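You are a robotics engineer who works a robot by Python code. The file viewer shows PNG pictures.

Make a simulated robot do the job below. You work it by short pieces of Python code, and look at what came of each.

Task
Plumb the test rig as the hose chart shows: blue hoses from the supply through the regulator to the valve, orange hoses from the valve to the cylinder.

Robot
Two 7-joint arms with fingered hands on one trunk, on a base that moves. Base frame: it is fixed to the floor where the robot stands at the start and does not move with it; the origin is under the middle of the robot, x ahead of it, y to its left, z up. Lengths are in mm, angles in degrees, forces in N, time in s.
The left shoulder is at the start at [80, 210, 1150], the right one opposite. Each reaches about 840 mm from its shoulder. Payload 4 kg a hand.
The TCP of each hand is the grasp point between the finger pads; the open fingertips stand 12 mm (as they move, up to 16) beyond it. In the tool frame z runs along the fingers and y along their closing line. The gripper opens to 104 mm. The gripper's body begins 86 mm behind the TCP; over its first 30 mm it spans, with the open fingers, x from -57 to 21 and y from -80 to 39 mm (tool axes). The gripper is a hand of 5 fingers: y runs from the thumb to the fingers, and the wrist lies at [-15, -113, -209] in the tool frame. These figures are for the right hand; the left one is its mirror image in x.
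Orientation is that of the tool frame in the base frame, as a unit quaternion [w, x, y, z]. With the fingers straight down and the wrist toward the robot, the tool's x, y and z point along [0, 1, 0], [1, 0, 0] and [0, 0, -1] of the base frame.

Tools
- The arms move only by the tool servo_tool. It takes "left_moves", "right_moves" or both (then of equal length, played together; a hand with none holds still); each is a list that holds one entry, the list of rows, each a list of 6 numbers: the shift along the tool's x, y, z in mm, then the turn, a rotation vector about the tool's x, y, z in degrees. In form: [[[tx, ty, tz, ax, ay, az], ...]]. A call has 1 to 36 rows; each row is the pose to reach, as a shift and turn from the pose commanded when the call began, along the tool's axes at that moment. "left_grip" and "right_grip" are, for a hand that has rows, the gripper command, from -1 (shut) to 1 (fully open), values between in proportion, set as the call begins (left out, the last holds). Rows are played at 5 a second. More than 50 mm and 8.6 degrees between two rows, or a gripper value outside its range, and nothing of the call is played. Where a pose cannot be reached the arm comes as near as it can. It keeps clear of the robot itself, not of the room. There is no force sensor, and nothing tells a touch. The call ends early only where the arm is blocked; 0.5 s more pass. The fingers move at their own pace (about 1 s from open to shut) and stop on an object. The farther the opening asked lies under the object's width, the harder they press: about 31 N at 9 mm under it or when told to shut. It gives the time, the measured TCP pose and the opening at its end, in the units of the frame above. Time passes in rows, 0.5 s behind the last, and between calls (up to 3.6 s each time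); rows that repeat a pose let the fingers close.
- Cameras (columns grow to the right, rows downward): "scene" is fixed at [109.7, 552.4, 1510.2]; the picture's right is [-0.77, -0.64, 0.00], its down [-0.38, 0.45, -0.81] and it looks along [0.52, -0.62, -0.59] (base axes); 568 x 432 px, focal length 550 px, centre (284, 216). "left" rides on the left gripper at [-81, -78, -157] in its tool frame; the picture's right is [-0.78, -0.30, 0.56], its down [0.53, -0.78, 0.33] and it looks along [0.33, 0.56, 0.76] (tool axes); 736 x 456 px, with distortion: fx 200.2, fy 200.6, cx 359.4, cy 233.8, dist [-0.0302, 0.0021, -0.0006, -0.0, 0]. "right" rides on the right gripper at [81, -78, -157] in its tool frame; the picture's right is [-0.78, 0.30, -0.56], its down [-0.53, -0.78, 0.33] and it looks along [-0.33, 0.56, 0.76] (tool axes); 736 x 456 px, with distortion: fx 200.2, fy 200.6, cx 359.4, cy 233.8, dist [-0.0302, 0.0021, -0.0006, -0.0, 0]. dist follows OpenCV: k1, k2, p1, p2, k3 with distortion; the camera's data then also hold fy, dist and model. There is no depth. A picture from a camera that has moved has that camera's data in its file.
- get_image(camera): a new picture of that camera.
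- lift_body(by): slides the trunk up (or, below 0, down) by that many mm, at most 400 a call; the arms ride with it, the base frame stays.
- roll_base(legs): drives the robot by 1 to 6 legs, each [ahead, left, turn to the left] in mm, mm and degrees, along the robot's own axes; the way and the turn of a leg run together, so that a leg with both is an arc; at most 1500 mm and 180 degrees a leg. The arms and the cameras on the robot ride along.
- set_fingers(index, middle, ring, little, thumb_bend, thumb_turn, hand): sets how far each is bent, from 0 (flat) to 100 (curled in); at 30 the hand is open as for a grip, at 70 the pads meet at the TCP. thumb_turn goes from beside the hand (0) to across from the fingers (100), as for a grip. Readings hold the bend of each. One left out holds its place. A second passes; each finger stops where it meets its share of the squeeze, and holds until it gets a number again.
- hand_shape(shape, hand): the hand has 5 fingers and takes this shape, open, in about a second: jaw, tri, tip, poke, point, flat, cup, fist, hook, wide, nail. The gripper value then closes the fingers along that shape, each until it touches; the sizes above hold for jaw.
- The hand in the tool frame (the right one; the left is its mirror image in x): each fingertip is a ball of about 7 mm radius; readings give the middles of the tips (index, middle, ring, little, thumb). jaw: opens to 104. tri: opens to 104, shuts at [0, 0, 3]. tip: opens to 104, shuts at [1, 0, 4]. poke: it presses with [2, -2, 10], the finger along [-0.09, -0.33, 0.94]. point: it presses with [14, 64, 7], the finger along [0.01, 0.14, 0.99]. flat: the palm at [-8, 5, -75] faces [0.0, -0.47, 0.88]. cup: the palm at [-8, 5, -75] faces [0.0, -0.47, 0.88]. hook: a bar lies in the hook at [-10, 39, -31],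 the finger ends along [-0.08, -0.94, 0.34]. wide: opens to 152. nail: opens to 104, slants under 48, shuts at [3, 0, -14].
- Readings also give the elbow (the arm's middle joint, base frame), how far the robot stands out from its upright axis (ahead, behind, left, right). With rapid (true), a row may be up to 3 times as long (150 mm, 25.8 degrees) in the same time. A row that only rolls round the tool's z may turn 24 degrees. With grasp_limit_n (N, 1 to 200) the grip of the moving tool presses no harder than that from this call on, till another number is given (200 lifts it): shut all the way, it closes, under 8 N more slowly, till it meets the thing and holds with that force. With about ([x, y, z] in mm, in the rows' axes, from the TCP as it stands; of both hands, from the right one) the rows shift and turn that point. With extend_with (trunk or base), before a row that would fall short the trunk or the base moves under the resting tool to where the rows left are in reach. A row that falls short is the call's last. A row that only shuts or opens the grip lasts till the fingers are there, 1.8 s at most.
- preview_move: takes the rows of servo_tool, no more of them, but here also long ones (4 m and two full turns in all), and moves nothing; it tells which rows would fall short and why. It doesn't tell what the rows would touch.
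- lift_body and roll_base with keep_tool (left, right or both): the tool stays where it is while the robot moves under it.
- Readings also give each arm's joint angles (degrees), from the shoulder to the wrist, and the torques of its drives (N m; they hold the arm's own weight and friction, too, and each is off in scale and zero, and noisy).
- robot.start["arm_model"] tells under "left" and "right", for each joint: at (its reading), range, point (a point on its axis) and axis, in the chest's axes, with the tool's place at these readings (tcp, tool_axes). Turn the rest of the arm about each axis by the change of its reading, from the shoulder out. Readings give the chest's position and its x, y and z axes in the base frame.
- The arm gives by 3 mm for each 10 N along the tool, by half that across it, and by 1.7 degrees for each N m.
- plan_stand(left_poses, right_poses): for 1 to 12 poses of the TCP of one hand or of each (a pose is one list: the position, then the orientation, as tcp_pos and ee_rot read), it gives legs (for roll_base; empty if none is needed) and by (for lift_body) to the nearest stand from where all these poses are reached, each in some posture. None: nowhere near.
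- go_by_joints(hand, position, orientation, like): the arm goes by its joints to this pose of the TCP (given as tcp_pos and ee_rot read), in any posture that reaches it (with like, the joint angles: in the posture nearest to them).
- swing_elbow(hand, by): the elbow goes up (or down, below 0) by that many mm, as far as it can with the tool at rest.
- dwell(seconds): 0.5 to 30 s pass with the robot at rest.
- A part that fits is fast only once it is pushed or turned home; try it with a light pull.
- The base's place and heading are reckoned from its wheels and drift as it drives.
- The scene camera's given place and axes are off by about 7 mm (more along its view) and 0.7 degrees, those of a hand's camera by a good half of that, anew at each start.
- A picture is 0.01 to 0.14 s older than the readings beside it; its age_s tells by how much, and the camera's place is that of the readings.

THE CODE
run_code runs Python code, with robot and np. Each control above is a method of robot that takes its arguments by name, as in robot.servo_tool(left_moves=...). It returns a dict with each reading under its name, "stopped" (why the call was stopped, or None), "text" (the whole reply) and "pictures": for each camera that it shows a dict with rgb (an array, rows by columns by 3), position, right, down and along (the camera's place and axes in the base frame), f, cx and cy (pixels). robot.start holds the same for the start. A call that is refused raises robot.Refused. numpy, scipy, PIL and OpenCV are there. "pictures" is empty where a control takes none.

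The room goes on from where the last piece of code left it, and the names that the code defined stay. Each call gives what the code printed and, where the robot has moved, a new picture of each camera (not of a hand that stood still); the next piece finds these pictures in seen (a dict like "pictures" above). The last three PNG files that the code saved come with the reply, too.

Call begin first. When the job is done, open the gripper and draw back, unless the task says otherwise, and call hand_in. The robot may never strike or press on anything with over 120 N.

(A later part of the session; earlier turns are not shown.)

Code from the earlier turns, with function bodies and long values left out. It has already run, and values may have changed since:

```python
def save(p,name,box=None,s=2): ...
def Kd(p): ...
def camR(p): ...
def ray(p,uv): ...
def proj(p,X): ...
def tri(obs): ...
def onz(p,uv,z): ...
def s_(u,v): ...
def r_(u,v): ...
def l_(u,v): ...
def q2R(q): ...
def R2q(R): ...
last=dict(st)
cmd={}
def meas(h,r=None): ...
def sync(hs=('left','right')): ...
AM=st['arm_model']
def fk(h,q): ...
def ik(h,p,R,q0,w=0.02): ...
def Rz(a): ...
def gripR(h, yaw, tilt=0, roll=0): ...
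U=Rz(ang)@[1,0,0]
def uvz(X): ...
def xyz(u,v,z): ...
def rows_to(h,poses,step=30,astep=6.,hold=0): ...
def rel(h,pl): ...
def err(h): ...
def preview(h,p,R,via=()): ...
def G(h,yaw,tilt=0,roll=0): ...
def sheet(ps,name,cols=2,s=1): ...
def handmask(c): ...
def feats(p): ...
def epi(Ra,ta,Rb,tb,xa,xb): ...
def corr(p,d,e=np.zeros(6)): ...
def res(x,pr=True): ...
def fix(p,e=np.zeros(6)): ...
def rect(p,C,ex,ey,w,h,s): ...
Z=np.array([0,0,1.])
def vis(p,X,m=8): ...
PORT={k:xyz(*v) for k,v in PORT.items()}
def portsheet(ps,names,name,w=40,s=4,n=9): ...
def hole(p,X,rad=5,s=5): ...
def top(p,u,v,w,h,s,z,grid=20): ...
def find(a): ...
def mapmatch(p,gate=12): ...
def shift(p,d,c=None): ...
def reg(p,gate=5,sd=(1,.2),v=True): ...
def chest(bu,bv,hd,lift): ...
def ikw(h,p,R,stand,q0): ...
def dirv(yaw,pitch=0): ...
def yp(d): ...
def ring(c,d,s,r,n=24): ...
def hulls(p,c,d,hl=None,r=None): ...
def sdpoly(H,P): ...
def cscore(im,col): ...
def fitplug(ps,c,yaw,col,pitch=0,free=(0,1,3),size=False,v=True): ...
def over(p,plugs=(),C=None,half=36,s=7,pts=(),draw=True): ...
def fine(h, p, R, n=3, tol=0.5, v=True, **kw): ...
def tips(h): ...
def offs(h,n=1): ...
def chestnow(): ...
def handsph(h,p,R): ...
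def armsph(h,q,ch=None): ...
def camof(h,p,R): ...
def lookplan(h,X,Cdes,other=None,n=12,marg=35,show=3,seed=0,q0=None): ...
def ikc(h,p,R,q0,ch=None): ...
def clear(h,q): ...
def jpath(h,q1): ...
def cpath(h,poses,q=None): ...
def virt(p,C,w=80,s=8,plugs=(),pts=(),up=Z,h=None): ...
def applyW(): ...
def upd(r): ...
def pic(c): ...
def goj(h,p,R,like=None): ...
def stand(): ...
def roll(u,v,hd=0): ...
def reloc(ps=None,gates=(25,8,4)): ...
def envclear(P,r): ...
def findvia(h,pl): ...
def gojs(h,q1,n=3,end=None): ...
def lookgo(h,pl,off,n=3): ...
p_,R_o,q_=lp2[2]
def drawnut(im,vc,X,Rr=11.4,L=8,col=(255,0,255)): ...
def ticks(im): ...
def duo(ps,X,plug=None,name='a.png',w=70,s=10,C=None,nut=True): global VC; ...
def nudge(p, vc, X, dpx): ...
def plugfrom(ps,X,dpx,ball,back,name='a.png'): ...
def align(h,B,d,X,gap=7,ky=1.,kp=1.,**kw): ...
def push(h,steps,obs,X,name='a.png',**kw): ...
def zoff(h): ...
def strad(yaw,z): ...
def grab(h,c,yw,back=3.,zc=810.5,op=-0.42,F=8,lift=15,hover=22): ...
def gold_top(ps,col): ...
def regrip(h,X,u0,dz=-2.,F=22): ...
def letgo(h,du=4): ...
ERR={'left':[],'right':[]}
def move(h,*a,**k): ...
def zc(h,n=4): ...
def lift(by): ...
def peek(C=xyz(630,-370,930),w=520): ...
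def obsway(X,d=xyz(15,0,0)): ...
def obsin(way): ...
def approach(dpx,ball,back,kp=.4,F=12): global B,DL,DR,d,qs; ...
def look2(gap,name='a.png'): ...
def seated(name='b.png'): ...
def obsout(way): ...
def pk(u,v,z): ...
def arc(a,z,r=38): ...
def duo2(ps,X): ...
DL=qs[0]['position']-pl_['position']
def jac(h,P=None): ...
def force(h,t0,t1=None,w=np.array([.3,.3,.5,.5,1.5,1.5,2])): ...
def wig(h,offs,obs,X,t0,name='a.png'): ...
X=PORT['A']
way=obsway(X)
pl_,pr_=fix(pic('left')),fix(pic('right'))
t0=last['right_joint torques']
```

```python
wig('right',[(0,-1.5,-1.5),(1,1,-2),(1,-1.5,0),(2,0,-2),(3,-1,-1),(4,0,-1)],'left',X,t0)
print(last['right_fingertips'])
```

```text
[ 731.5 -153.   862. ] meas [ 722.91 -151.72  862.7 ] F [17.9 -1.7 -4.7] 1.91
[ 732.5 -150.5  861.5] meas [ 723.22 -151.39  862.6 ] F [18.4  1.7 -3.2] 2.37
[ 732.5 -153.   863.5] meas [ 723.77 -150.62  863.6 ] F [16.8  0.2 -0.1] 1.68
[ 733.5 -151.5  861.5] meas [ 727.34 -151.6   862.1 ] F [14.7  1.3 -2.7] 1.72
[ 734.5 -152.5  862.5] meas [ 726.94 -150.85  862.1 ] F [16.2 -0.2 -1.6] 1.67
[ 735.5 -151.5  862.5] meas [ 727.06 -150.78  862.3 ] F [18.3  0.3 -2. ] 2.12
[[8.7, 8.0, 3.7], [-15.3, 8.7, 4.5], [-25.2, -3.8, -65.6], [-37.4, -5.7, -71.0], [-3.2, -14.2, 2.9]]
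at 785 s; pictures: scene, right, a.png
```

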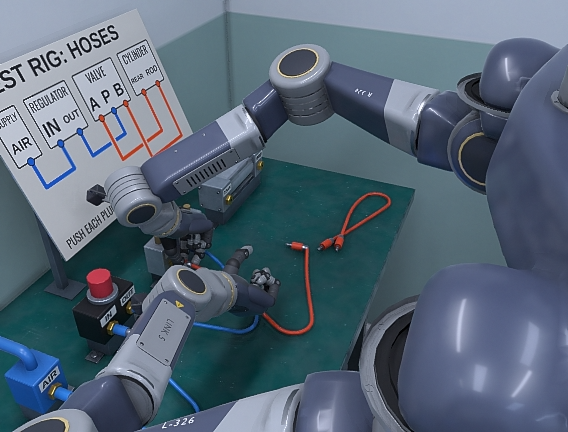

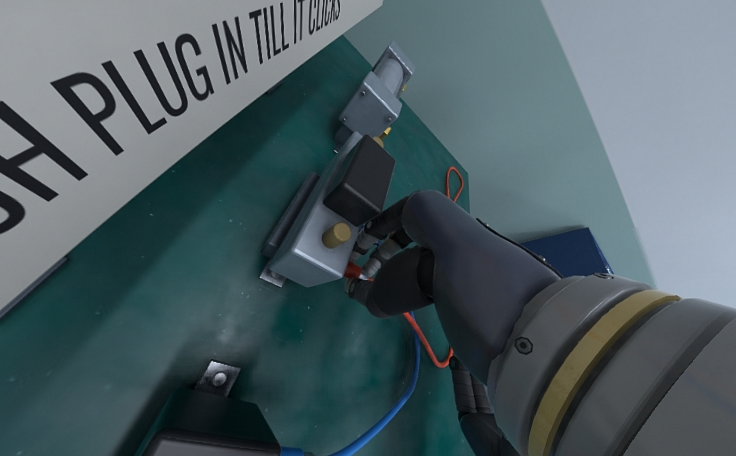

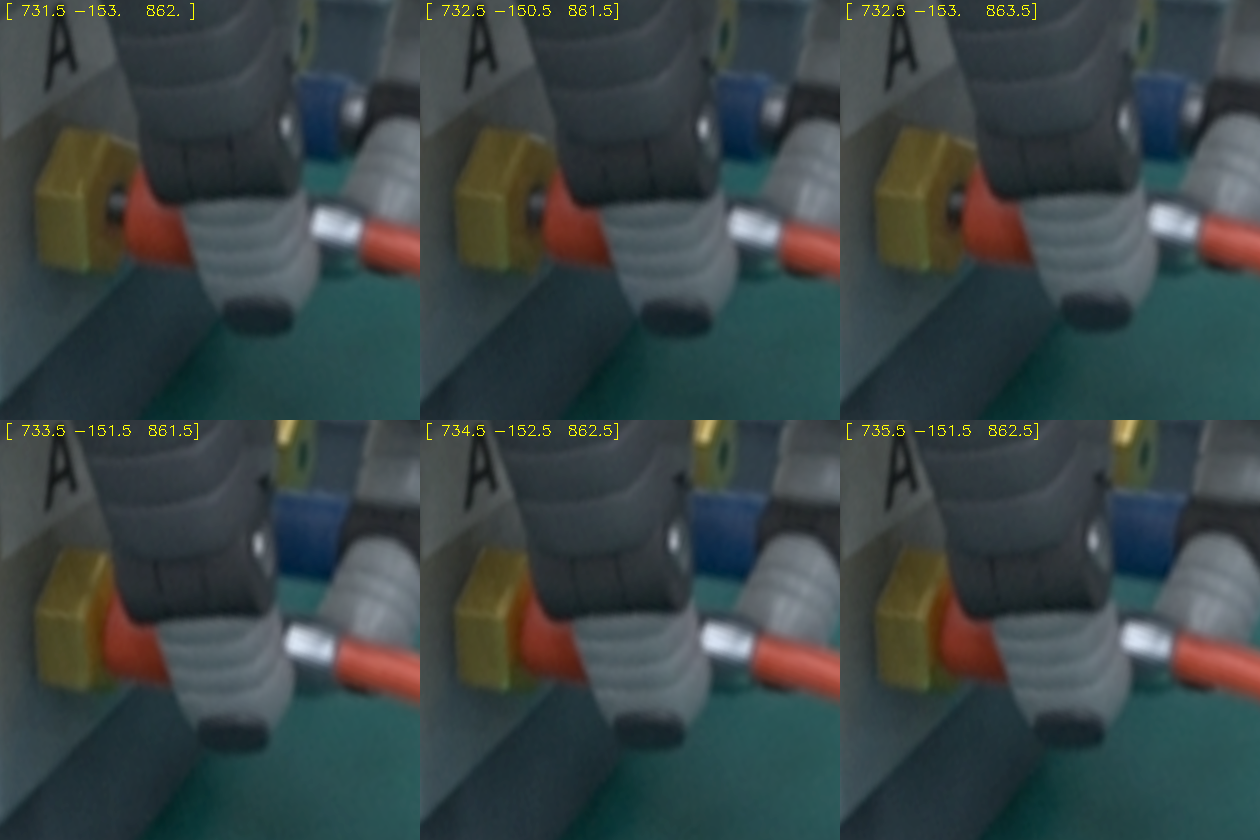

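```python
move('right',xyz(729,-151.5,861.5),step=3,hold=1,quiet=True)
move('right',cmd['right'][0]-U*1,grip=-0.58,hold=4,quiet=True)
move('right',xyz(721.5,-152,860.5),step=4,hold=1)
t0=last['right_joint torques']
move('right',grip=-1,hold=6,grasp_limit_n=22)
print(last['right_fingertips'],force('right',t0))
wig('right',[(0,0,0),(3,0,0.5),(6,0,1),(8,0,1),(10,0,1),(11,-1,0)],'left',X,t0)
print(last['right_fingertips'])
```

```text
right at [ 720.73 -151.68  861.5 ] err [-0.77  0.32  1.  ] [ 0.04 -0.   -0.05] open 19.7 q [18, 87, -115, 64, 75, -95, 142]
right at [ 720.89 -151.83  861.2 ] err [-0.61  0.17  0.7 ] [ 0.04 -0.   -0.05] open 5.0 q [18, 87, -115, 64, 75, -95, 142]
[[8.8, 7.4, 3.9], [-9.0, 6.0, 3.0], [-24.9, -5.6, -64.3], [-35.6, -7.5, -69.3], [-1.0, -15.0, 3.1]] (array([0.7, 1.4, 2.1]), array([ 0.16,  0.13, -0.1 ,  0.33, -0.01,  0.01,  0.05]))
[ 721.5 -152.   860.5] meas [ 720.89 -151.83  861.2 ] F [1.4 0.6 0.8] -0.8
[ 724.5 -152.   861. ] meas [ 720.61 -151.75  860.  ] F [6.1 3.2 2.7] 0.18
[ 727.5 -152.   861.5] meas [ 721.59 -151.94  860.5 ] F [11.4  4.8  1.7] 1.37
[ 729.5 -152.   861.5] meas [ 721.94 -151.84  860.6 ] F [13.8  4.7  3.1] 1.62
[ 731.5 -152.   861.5] meas [ 722.3  -153.73  860.6 ] F [18.7  4.6  1.2] 2.58
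[ 732.5 -153.   860.5] meas [ 722.66 -153.94  860.2 ] F [21.3  3.4 -2. ] 3.06
[[13.5, 5.5, 3.3], [-13.2, 3.9, 2.6], [-25.0, -4.6, -64.6], [-36.0, -5.4, -69.7], [-2.8, -14.6, 2.3]]
at 795 s; pictures: scene, right, a.png
```

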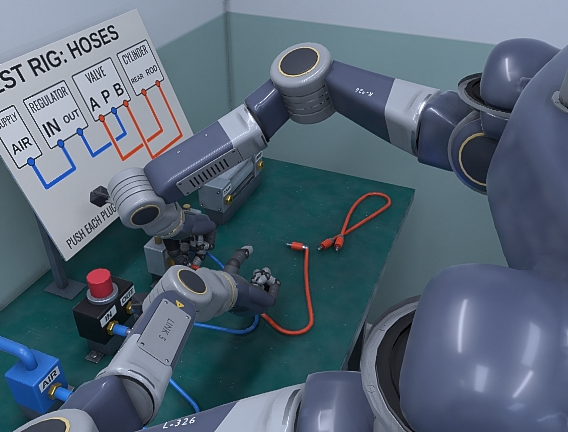

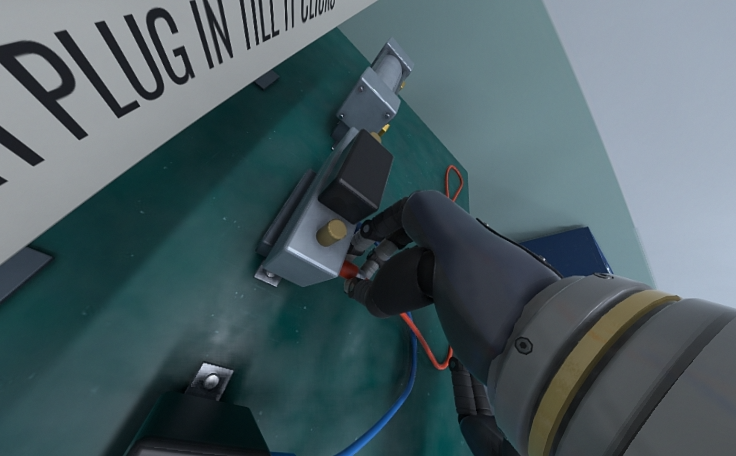

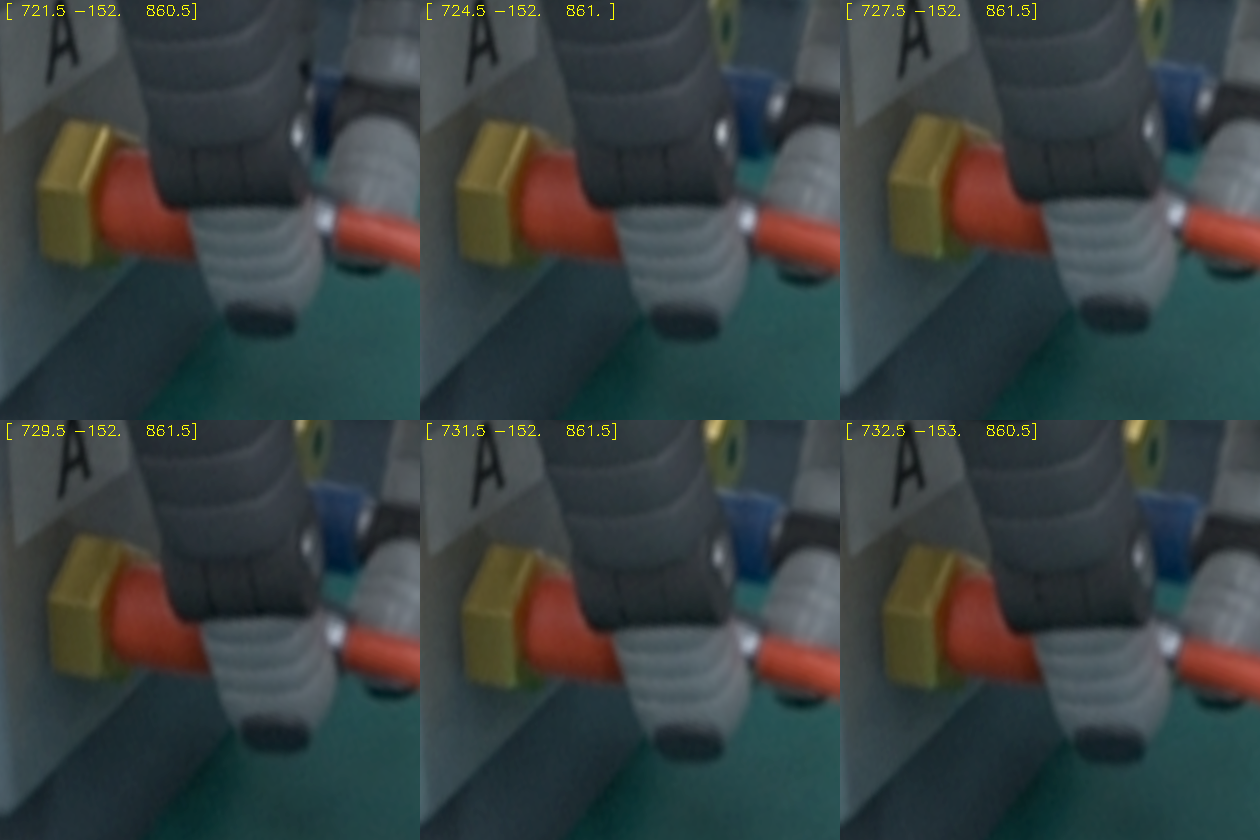

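```python
wig('right',[(-10,1,0),(-14,1,0),(-16,1,0)],'left',X,t0)
move('right',cmd['right'][0]+U*4,step=3,quiet=True)
move('right',grip=-0.58,hold=4,quiet=True)
move('right',cmd['right'][0]-U*20+Z*45,step=8,hold=1,via=[(cmd['right'][0]+Z*20-U*2,cmd['right'][1])])
ql=fix(pic('left'));ql['position']=ql['position']+DL;duo([ql,fix(pic('right'))],X,(X-U*12,0,0),'b.png')
```

```text
[ 722.5 -152.   860.5] meas [ 722.05 -152.5   860.2 ] F [3.5 2.  2.3] -0.34
[ 718.5 -152.   860.5] meas [ 721.38 -151.25  860.6 ] F [-5.   1.1  4.5] -1.97
[ 716.5 -152.   860.5] meas [ 720.97 -151.23  860.5 ] F [-7.2  1.7  4.3] -2.23
right at [ 699.64 -149.87  906.  ] err [-0.86  2.13  0.5 ] [ 0.17 -0.1  -0.05] open 23.0 q [21, 92, -113, 73, 78, -100, 145]
at 803 s; pictures: scene, right, a.png, b.png
```

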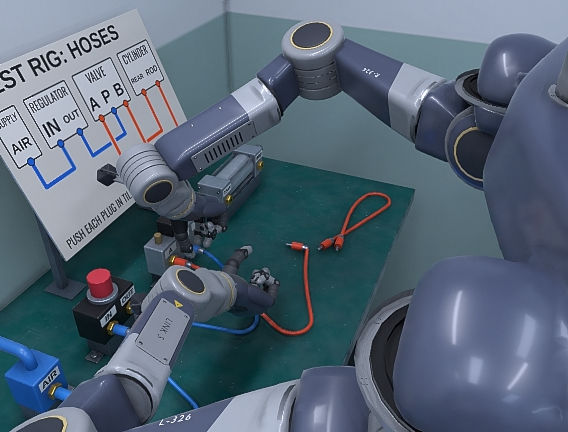

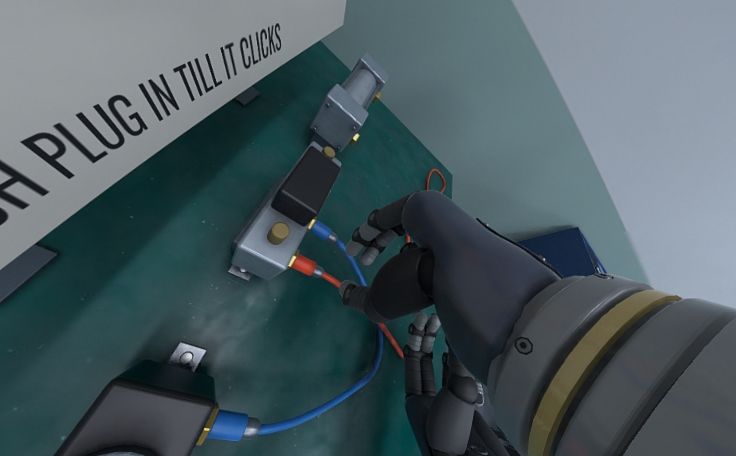

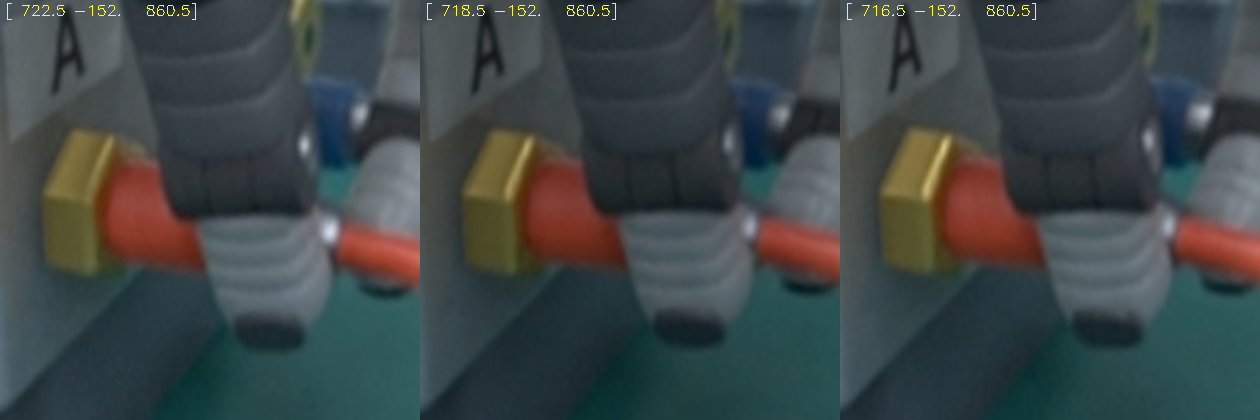

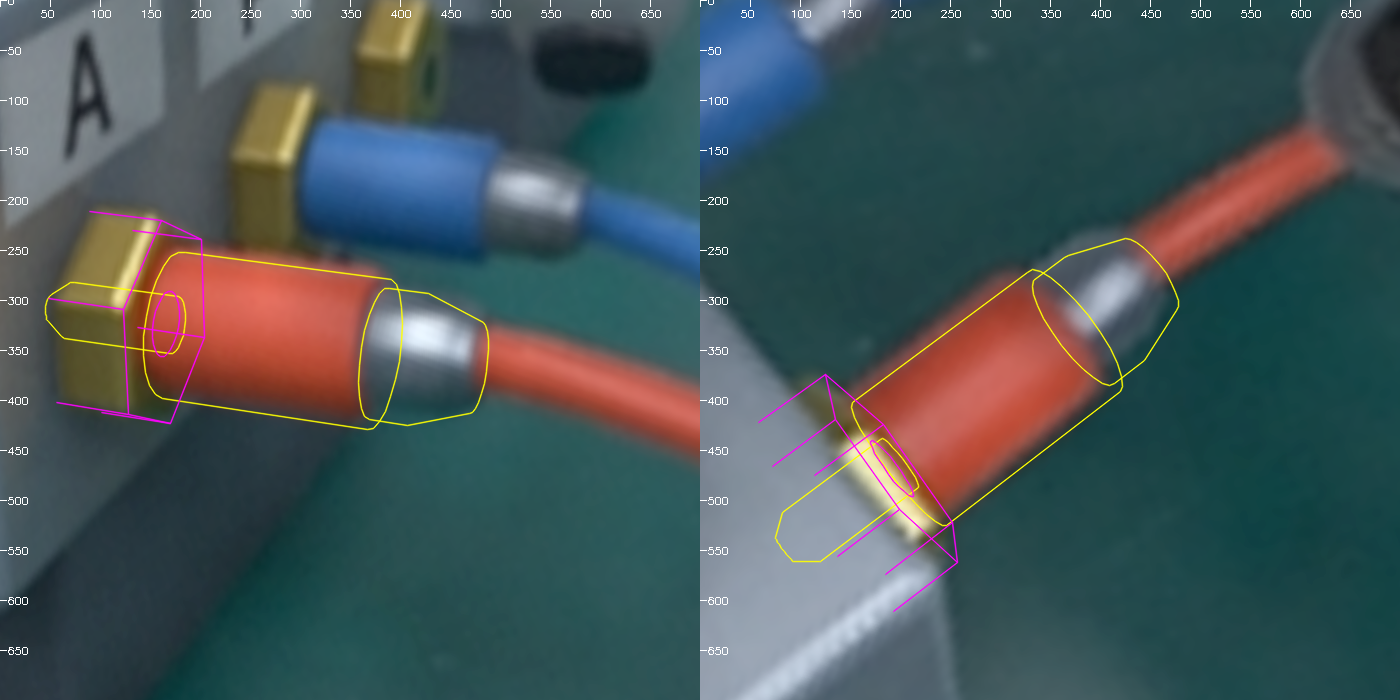

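```python
obsout(way)
move('left',xyz(560,65+300,1200),R_o,step=35)
move('right',xyz(600,-260,1000),G('right',-2),step=20)
print(last['stands out'],stand())
q=fix(pic('right'));ql=fix(pic('left'))
save(top(q,590,-380,600,400,2.0,806),'a.png',s=1)
sheet([top(q,100,-600,1000,1000,.6,0,grid=100),top(ql,100,-600,1000,1000,.6,0,grid=100)],'b.png')
```

```text
left at [ 563.55  365.03 1199.5 ] err [ 3.55  0.03 -0.5 ] [-0.16  0.03 -0.22] open 35.9 q [80, 94, -74, 75, -28, 110, -54]
right at [ 598.6  -259.53 1000.9 ] err [-1.4   0.47  0.9 ] [0.11 0.02 0.03] open 23.0 q [53, 100, -97, 105, 76, -110, 141]
[467.0, 270.0, 565.0, 529.0] [170.8   65.46   0.9 ]
at 813 s; pictures: scene, right, left, a.png, b.png
```

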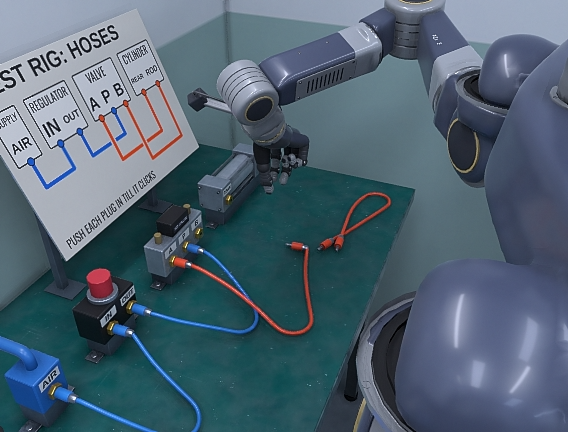

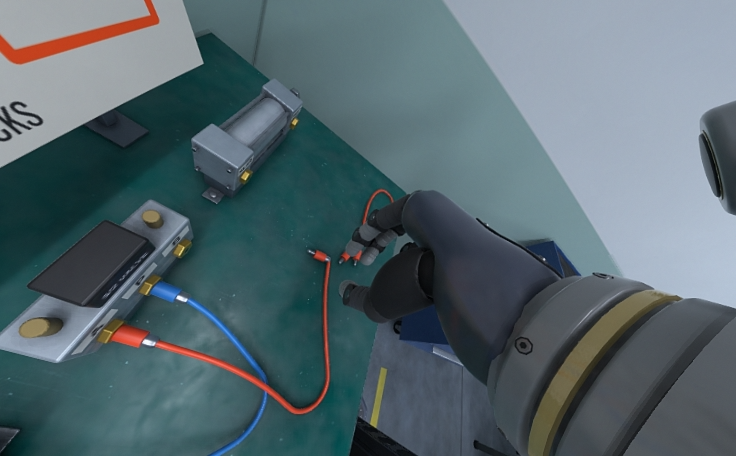

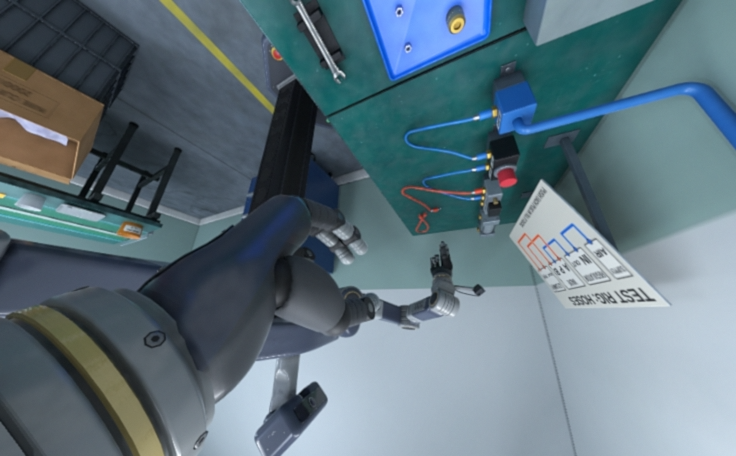

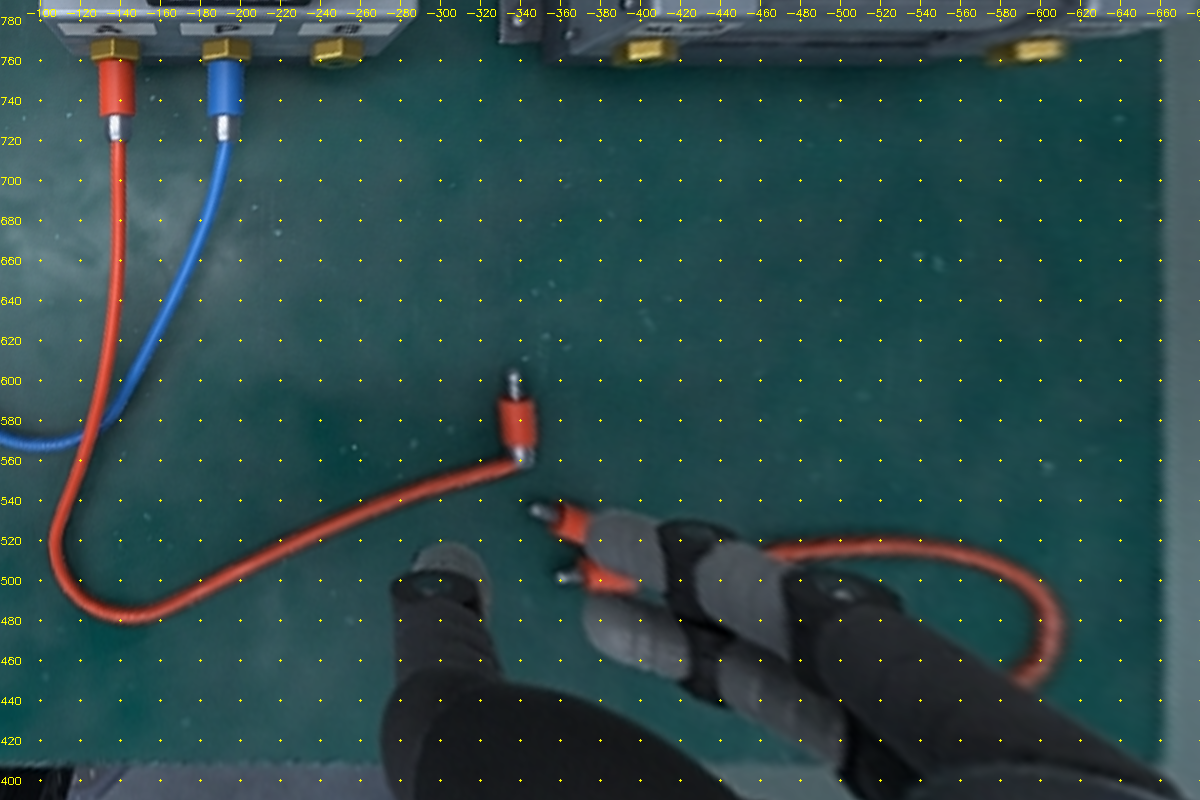

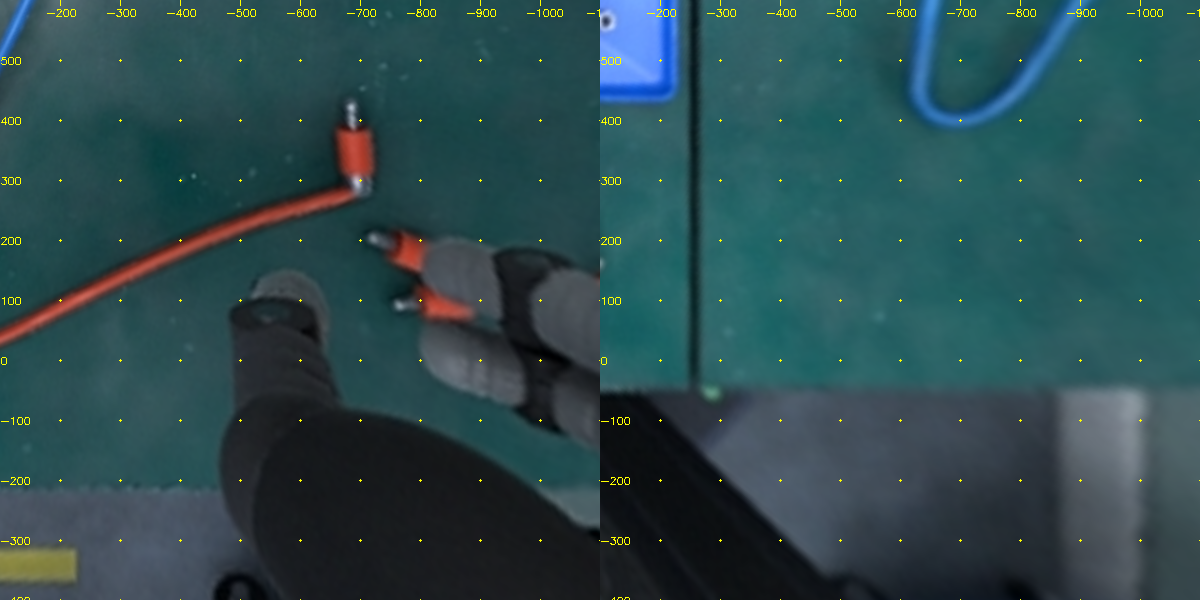

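```python
roll(168,-130)
ps=reloc();print(stand())
c,yw,_=fitplug([q],xyz(578,-338,810),5,'o')
R=G('right',yw);preview('right',c,R,via=[(c+Z*120,R)])
ok=move('right',c+Z*100,R,grip=-0.5,step=20,hold=1)
if ok:
    move('right',c-3*dirv(yw)+Z*35,R,step=15,hold=2)
    q=fix(pic('right'));c,yw,_=fitplug([q],c,yw,'o');print(zc('right',2))
    save(over(q,[(c,yw,0)],half=50,s=6,C=c),'a.png',s=1)
```

```text
stand [ 161.51 -131.96    0.6 ]
reloc n [39, 12] d [-1.21  0.84] -0.11 med 0.52
[ 160.1  -130.17    0.49]
plug [ 580.72 -336.79  810.      4.86    0.     11.1     7.6 ] rms 0.13
every row is in reach
right fingertips at the last pose, as now bent (base frame): [[666.0, -162.0, 806.0], [649.0, -168.0, 806.0], [625.0, -151.0, 865.0], [613.0, -155.0, 872.0], [644.0, -131.0, 807.0]]
right at [ 581.86 -332.5   910.  ] err [1.15 4.29 0.  ] [-0.31 -0.18 -0.08] open 27.4 q [27, 95, -113, 103, 78, -102, 162]
right at [ 579.44 -334.27  846.8 ] err [1.71 2.77 1.8 ] [-0.22 -0.04 -0.08] open 27.4 q [25, 88, -121, 99, 72, -96, 165]
plug [ 578.71 -336.28  810.      4.21    0.     11.1     7.6 ] rms 0.096
809.4
at 818 s; pictures: scene, right, left, a.png
```

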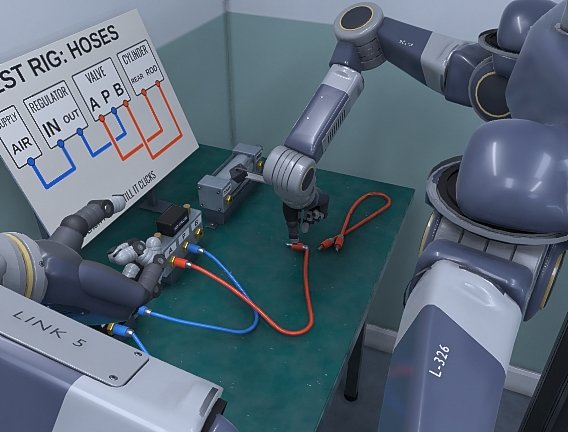

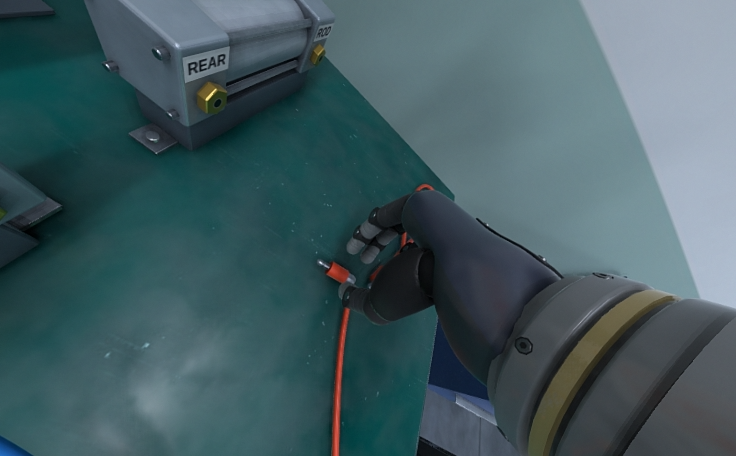

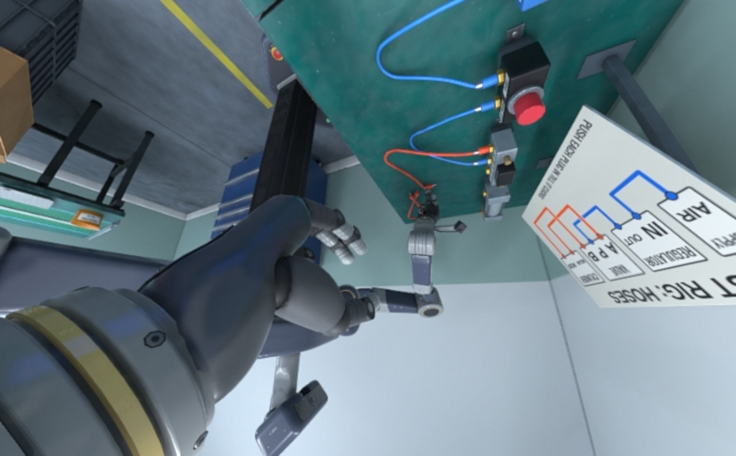

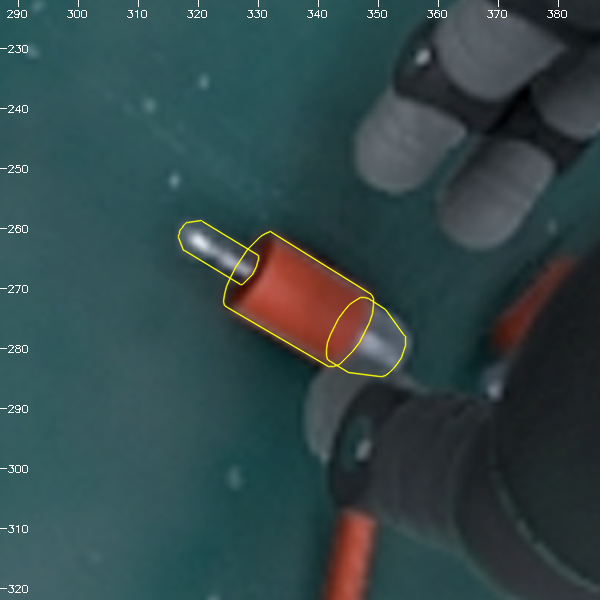

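```python
print(AM['right']['range'])
def grab2(h,c,yw,back=3.,side=1.,op=-0.5,F=8,lift=15,hover=18):
    def tgt(c,yw):
        T=c-back*dirv(yw)+side*dirv(yw-90);T[2]=810.3;return T
    R=G(h,yw)
    assert move(h,tgt(c,yw)+Z*hover,R,grip=op,step=15,hold=2,grasp_limit_n=F)
    q=fix(pic(h));c2,y2,_=fitplug([q],np.r_[c[:2],810.],yw,grab.col)
    if np.linalg.norm((c2-c)[:2])<6 and abs(y2-yw)<12:c=c+.6*(c2-c);yw=(yw+y2)/2;R=G(h,yw)
    else:print('fit differs, kept')
    e=np.mean(ERR[h][-2:],0);T=tgt(c,yw)-e*[.8,.8,1]
    assert move(h,T+Z*8,R,step=8,quiet=True)
    assert move(h,T,R,step=3,hold=2)
    q0=fix(pic(h))
    move(h,grip=-1,hold=7,grasp_limit_n=6)
    move(h,cmd[h][0]+Z*lift,grip=-1,step=4,hold=1,grasp_limit_n=F)
    q1=fix(pic(h));print(last[h+'_fingertips'])
    sheet([over(q,[(c2,y2,0)],half=35,s=6,C=meas(h)[0]),over(q0,C=T,half=35,s=6),over(q1,C=meas(h)[0],half=35,s=6)],'a.png',cols=3)
grab2('right',xyz(579.3,-336.4,810),4.4,back=3,side=1)
```

```text
[[-107.0, 107.0], [-66.0, 124.0], [-147.0, 147.0], [2.0, 147.0], [-164.0, 164.0], [-115.0, 115.0], [-172.0, 172.0]]
right at [ 575.68 -334.27  829.  ] err [-0.71  3.36  0.7 ] [-0.22 -0.04  0.38] open 27.4 q [25, 86, -122, 98, 70, -95, 166]
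plug [ 577.82 -336.72  810.      3.13    0.     11.1     7.6 ] rms 0.117
right at [ 575.4  -335.85  811.8 ] err [0.31 4.38 2.75] [0.11 0.02 0.09] open 25.3 q [25, 83, -124, 96, 68, -93, 166]
right at [ 576.38 -334.38  811.5 ] err [1.29 5.86 2.45] [ 0.47 -0.03  0.2 ] open 5.8 q [25, 83, -123, 96, 68, -93, 166]
right at [ 574.71 -338.78  823.5 ] err [-0.37  1.46 -0.55] [-0.11 -0.02 -0.04] open 4.7 q [25, 84, -123, 96, 68, -94, 166]
[[9.1, 8.2, 4.6], [-7.5, 9.6, 3.7], [-25.9, -4.7, -64.8], [-36.9, -5.5, -69.7], [0.4, -15.0, 4.2]]
at 825 s; pictures: scene, right, a.png
```

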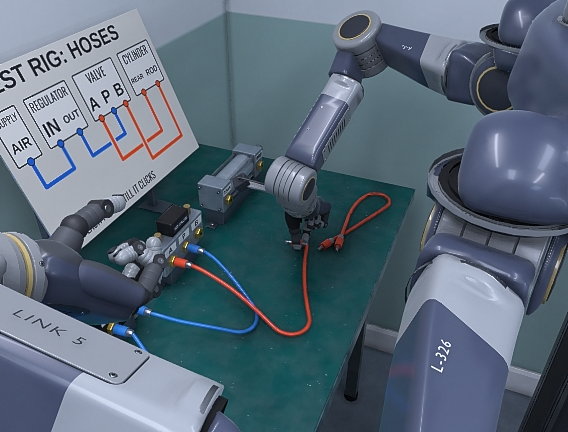

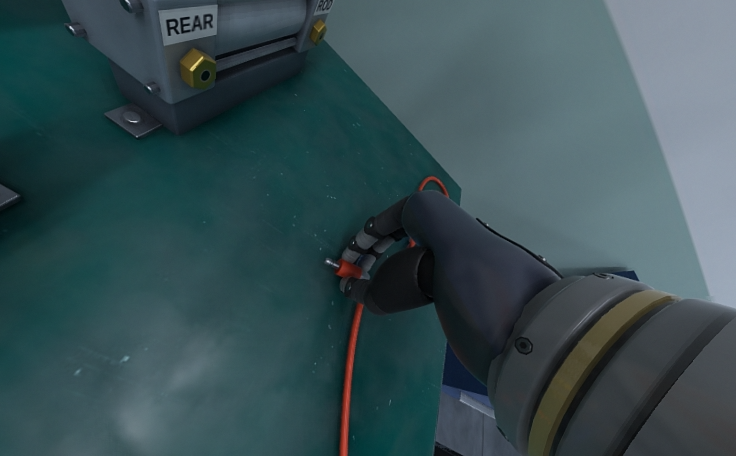

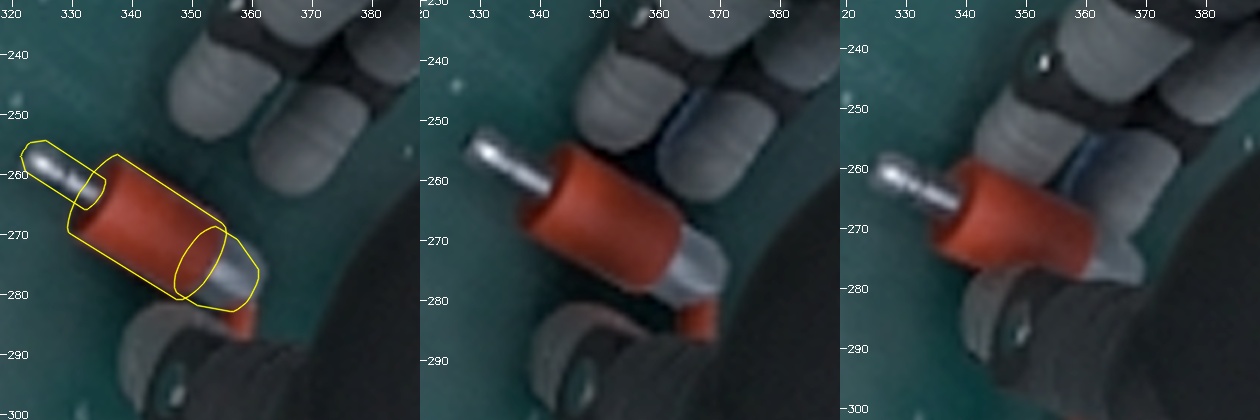

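```python
X=PORT['REAR']
ims=[]
for (u,v,z,y) in [(620,-345,830,3),(660,-357,838,0),(690,-366,848,-2),(697,-369,866,-4)]:
    assert move('right',xyz(u,v,z),G('right',y),step=7,astep=3,quiet=True)
    print(last['right_fingertips'][0],last['right_fingertips'][1],last['right_fingertips'][4]);ims.append(over(fix(pic('right')),C=meas('right')[0],half=35,s=5))
sheet(ims,'a.png',cols=4)
way=obsway(X)
```

```text
[9.1, 8.2, 4.6] [-7.5, 9.6, 3.7] [0.4, -15.0, 4.2]
[9.0, 8.9, 5.1] [-7.5, 9.6, 3.7] [0.4, -15.0, 4.2]
[9.8, 8.2, 4.1] [-7.5, 9.6, 3.7] [0.4, -15.0, 4.2]
[9.8, 8.2, 4.1] [-7.5, 9.6, 3.7] [0.4, -15.0, 4.2]
(array([45.23, 31.73]), np.float64(0.0), [6, 67, -102, 73, -55, 29, -37])
every row is in reach
left fingertips at the last pose, as now bent (base frame): [[661.0, -179.0, 886.0], [645.0, -185.0, 893.0], [619.0, -131.0, 927.0], [607.0, -129.0, 932.0], [671.0, -171.0, 936.0]]
at 831 s; pictures: scene, right, a.png
```

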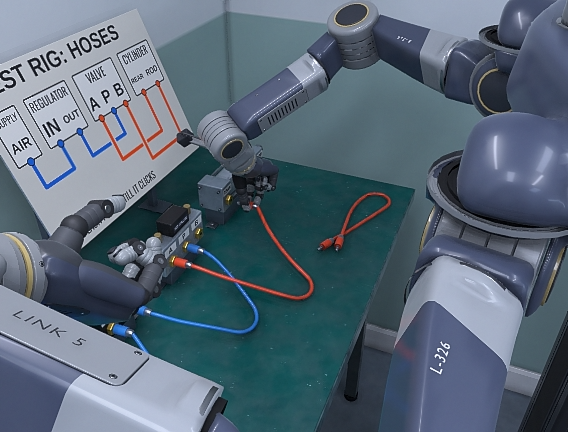

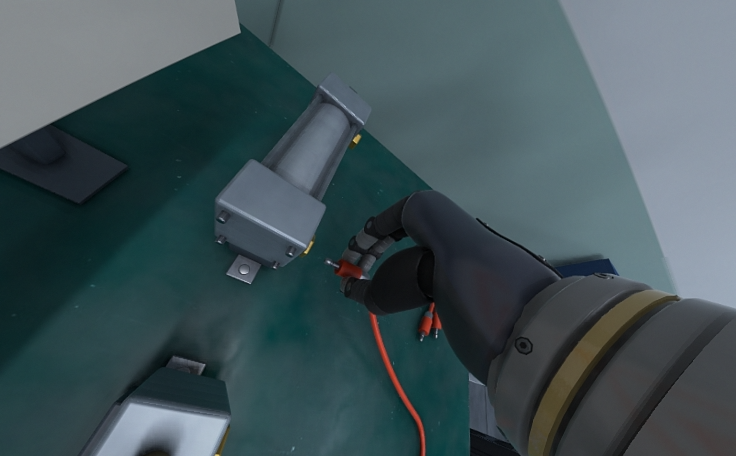

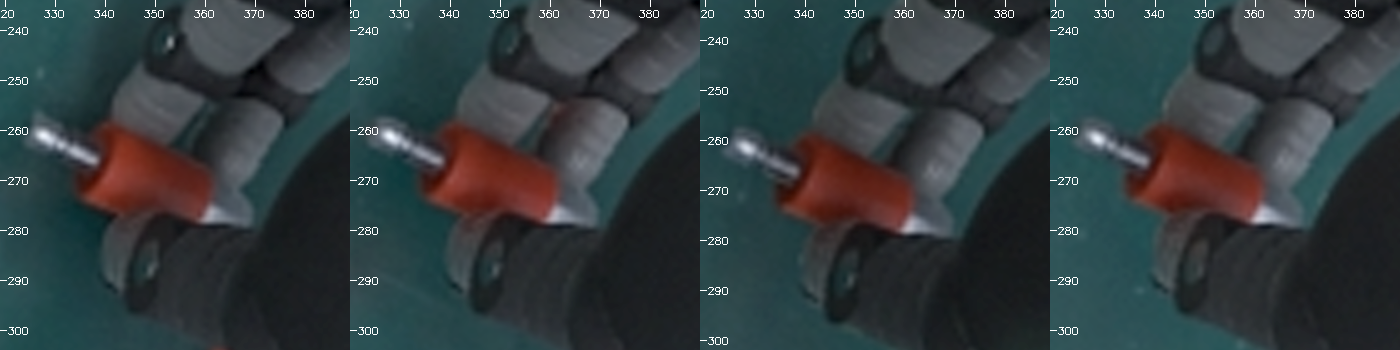

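```python
obsin(way)
pl_,pr_=fix(pic('left')),fix(pic('right')); duo([pl_,pr_],X)
```

```text
[216.  85.]
[98. 49.]
[48. 32.]
at 838 s; pictures: scene, left, a.png
```

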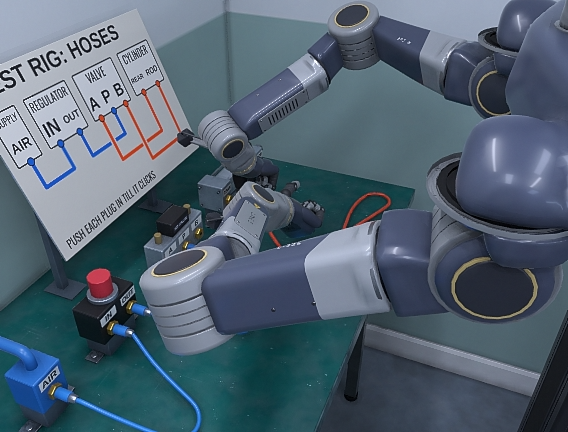

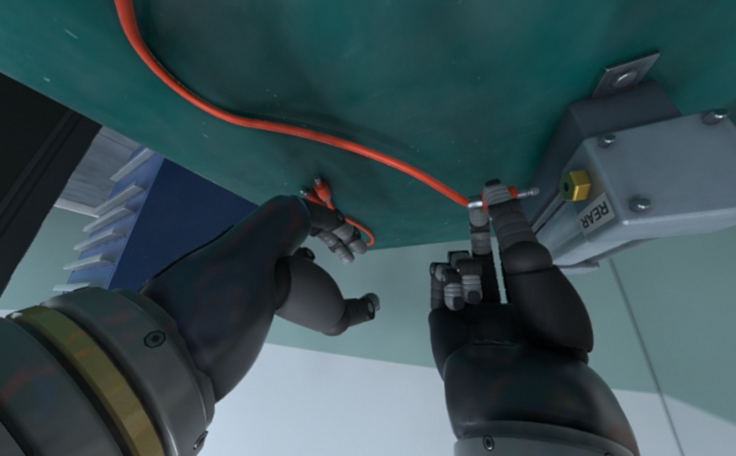

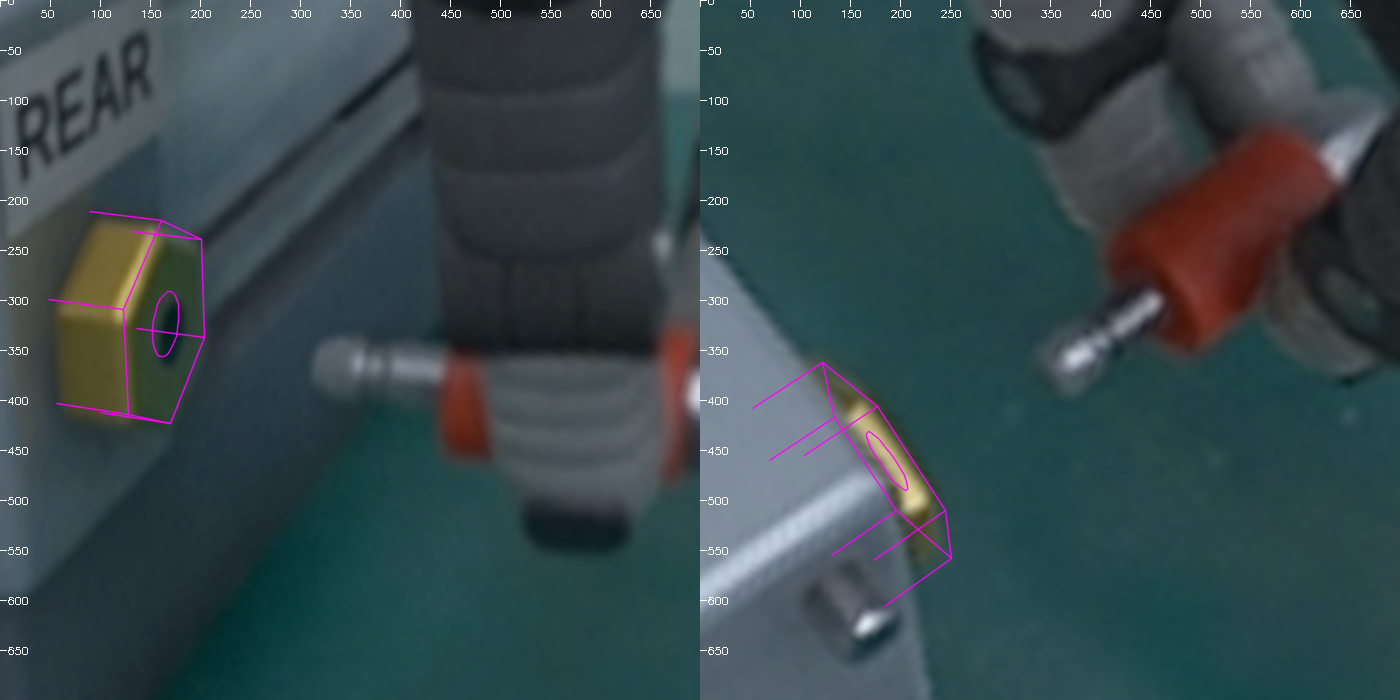

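```python
approach([(4,8),(0,0)],[(340,367),(372,362)],[(675,403),(662,135)],kp=.4,F=8)
print(last['right_fingertips'])
```

```text
ball-port [-20.13   3.18   0.71] resid [ 4.68 -2.81 -1.58  5.26] yaw 3.4 pitch -0.5
right at [ 709.33 -367.73  865.1 ] err [-0.53  2.81 -0.1 ] [-0.17  0.16  0.1 ] open 5.3 q [20, 88, -116, 65, 77, -96, 145]
[[8.9, 7.9, 3.6], [-7.7, 9.1, 4.0], [-25.3, -4.6, -66.1], [-36.9, -5.5, -69.7], [0.7, -15.4, 4.6]]
at 840 s; pictures: scene, right, b.png, a.png
```

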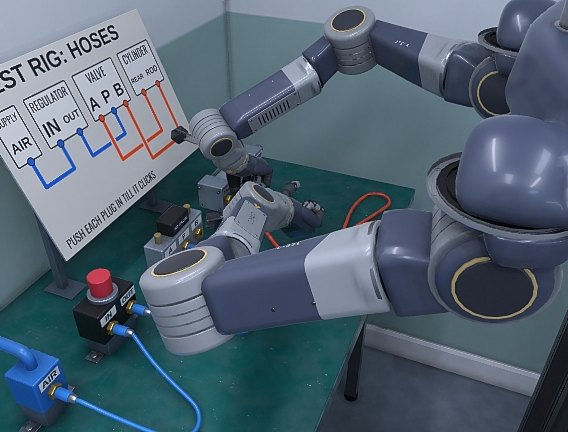

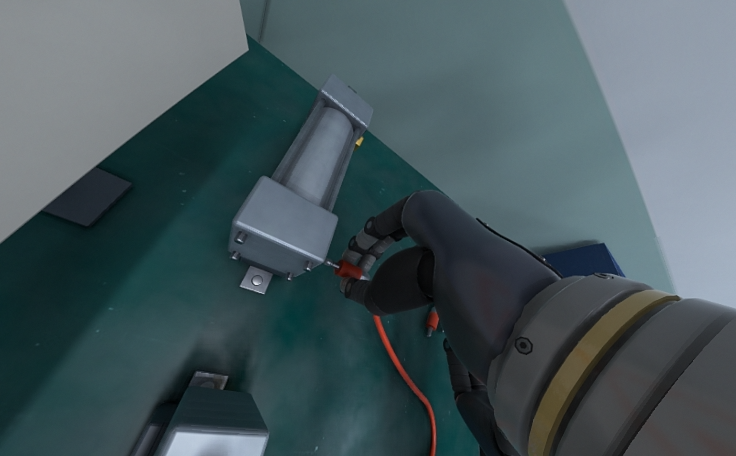

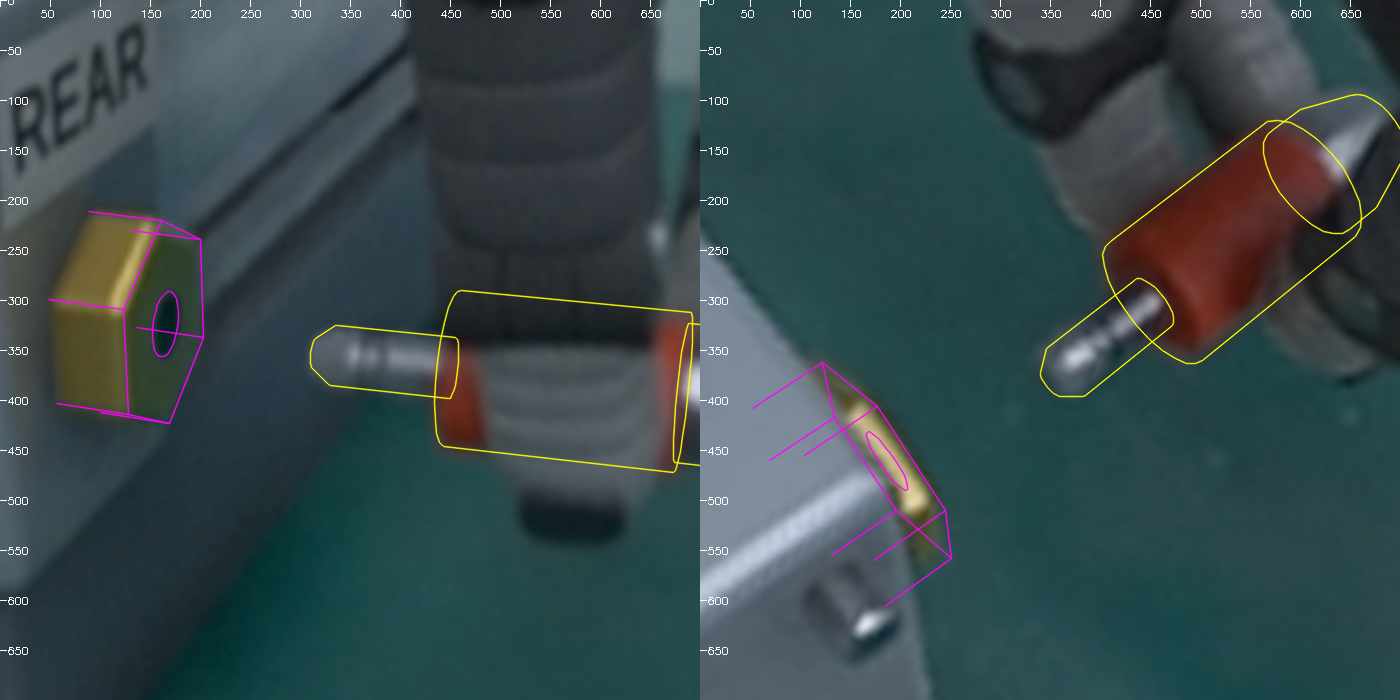

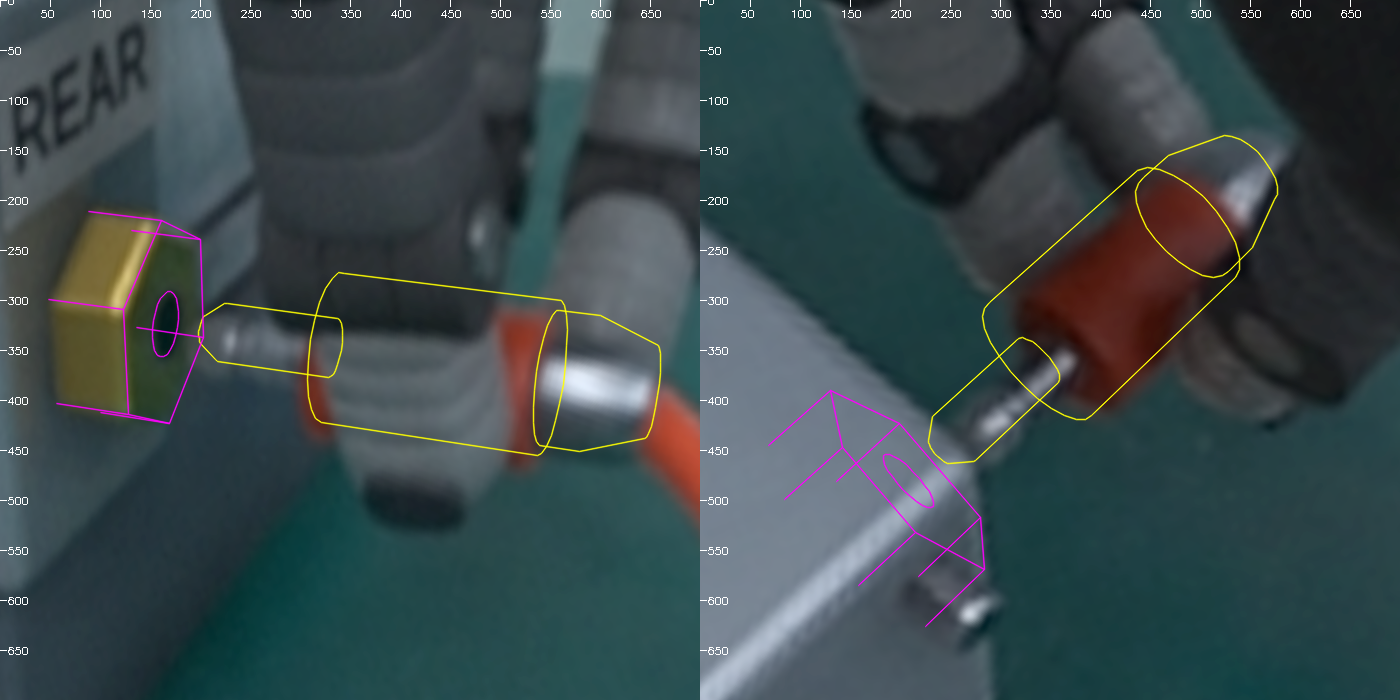

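```python
t0=last['right_joint torques']
wig('right',[(3,-1,.7),(6,-1,.7),(9,-1,.7),(12,-1,.7),(15,-1,.7),(17,-1,.7)],'left',X,t0)
print(last['right_fingertips'])
```

```text
[ 712.87 -371.54  865.9 ] meas [ 713.95 -369.04  865.1 ] F [0.4 0.9 1.5] -1.0
[ 715.87 -371.54  865.9 ] meas [ 714.59 -367.98  866.  ] F [0.6 1.1 0.5] -0.86
[ 718.87 -371.54  865.9 ] meas [ 717.27 -371.2   867.2 ] F [ 3.8  1.9 -0.4] -0.19
[ 721.87 -371.54  865.9 ] meas [ 721.16 -370.09  867.  ] F [ 4.6  1.7 -0.3] -0.04
[ 724.87 -371.54  865.9 ] meas [ 722.44 -370.69  866.4 ] F [ 8.7  2.5 -0.5] 0.73
[ 726.87 -371.54  865.9 ] meas [ 724.28 -369.48  865.8 ] F [9.5 4.3 1.5] 0.99
[[10.0, 8.7, 3.6], [-8.8, 9.6, 4.1], [-25.3, -4.6, -66.1], [-36.9, -5.5, -69.7], [0.3, -14.8, 3.8]]
at 845 s; pictures: scene, right, a.png
```

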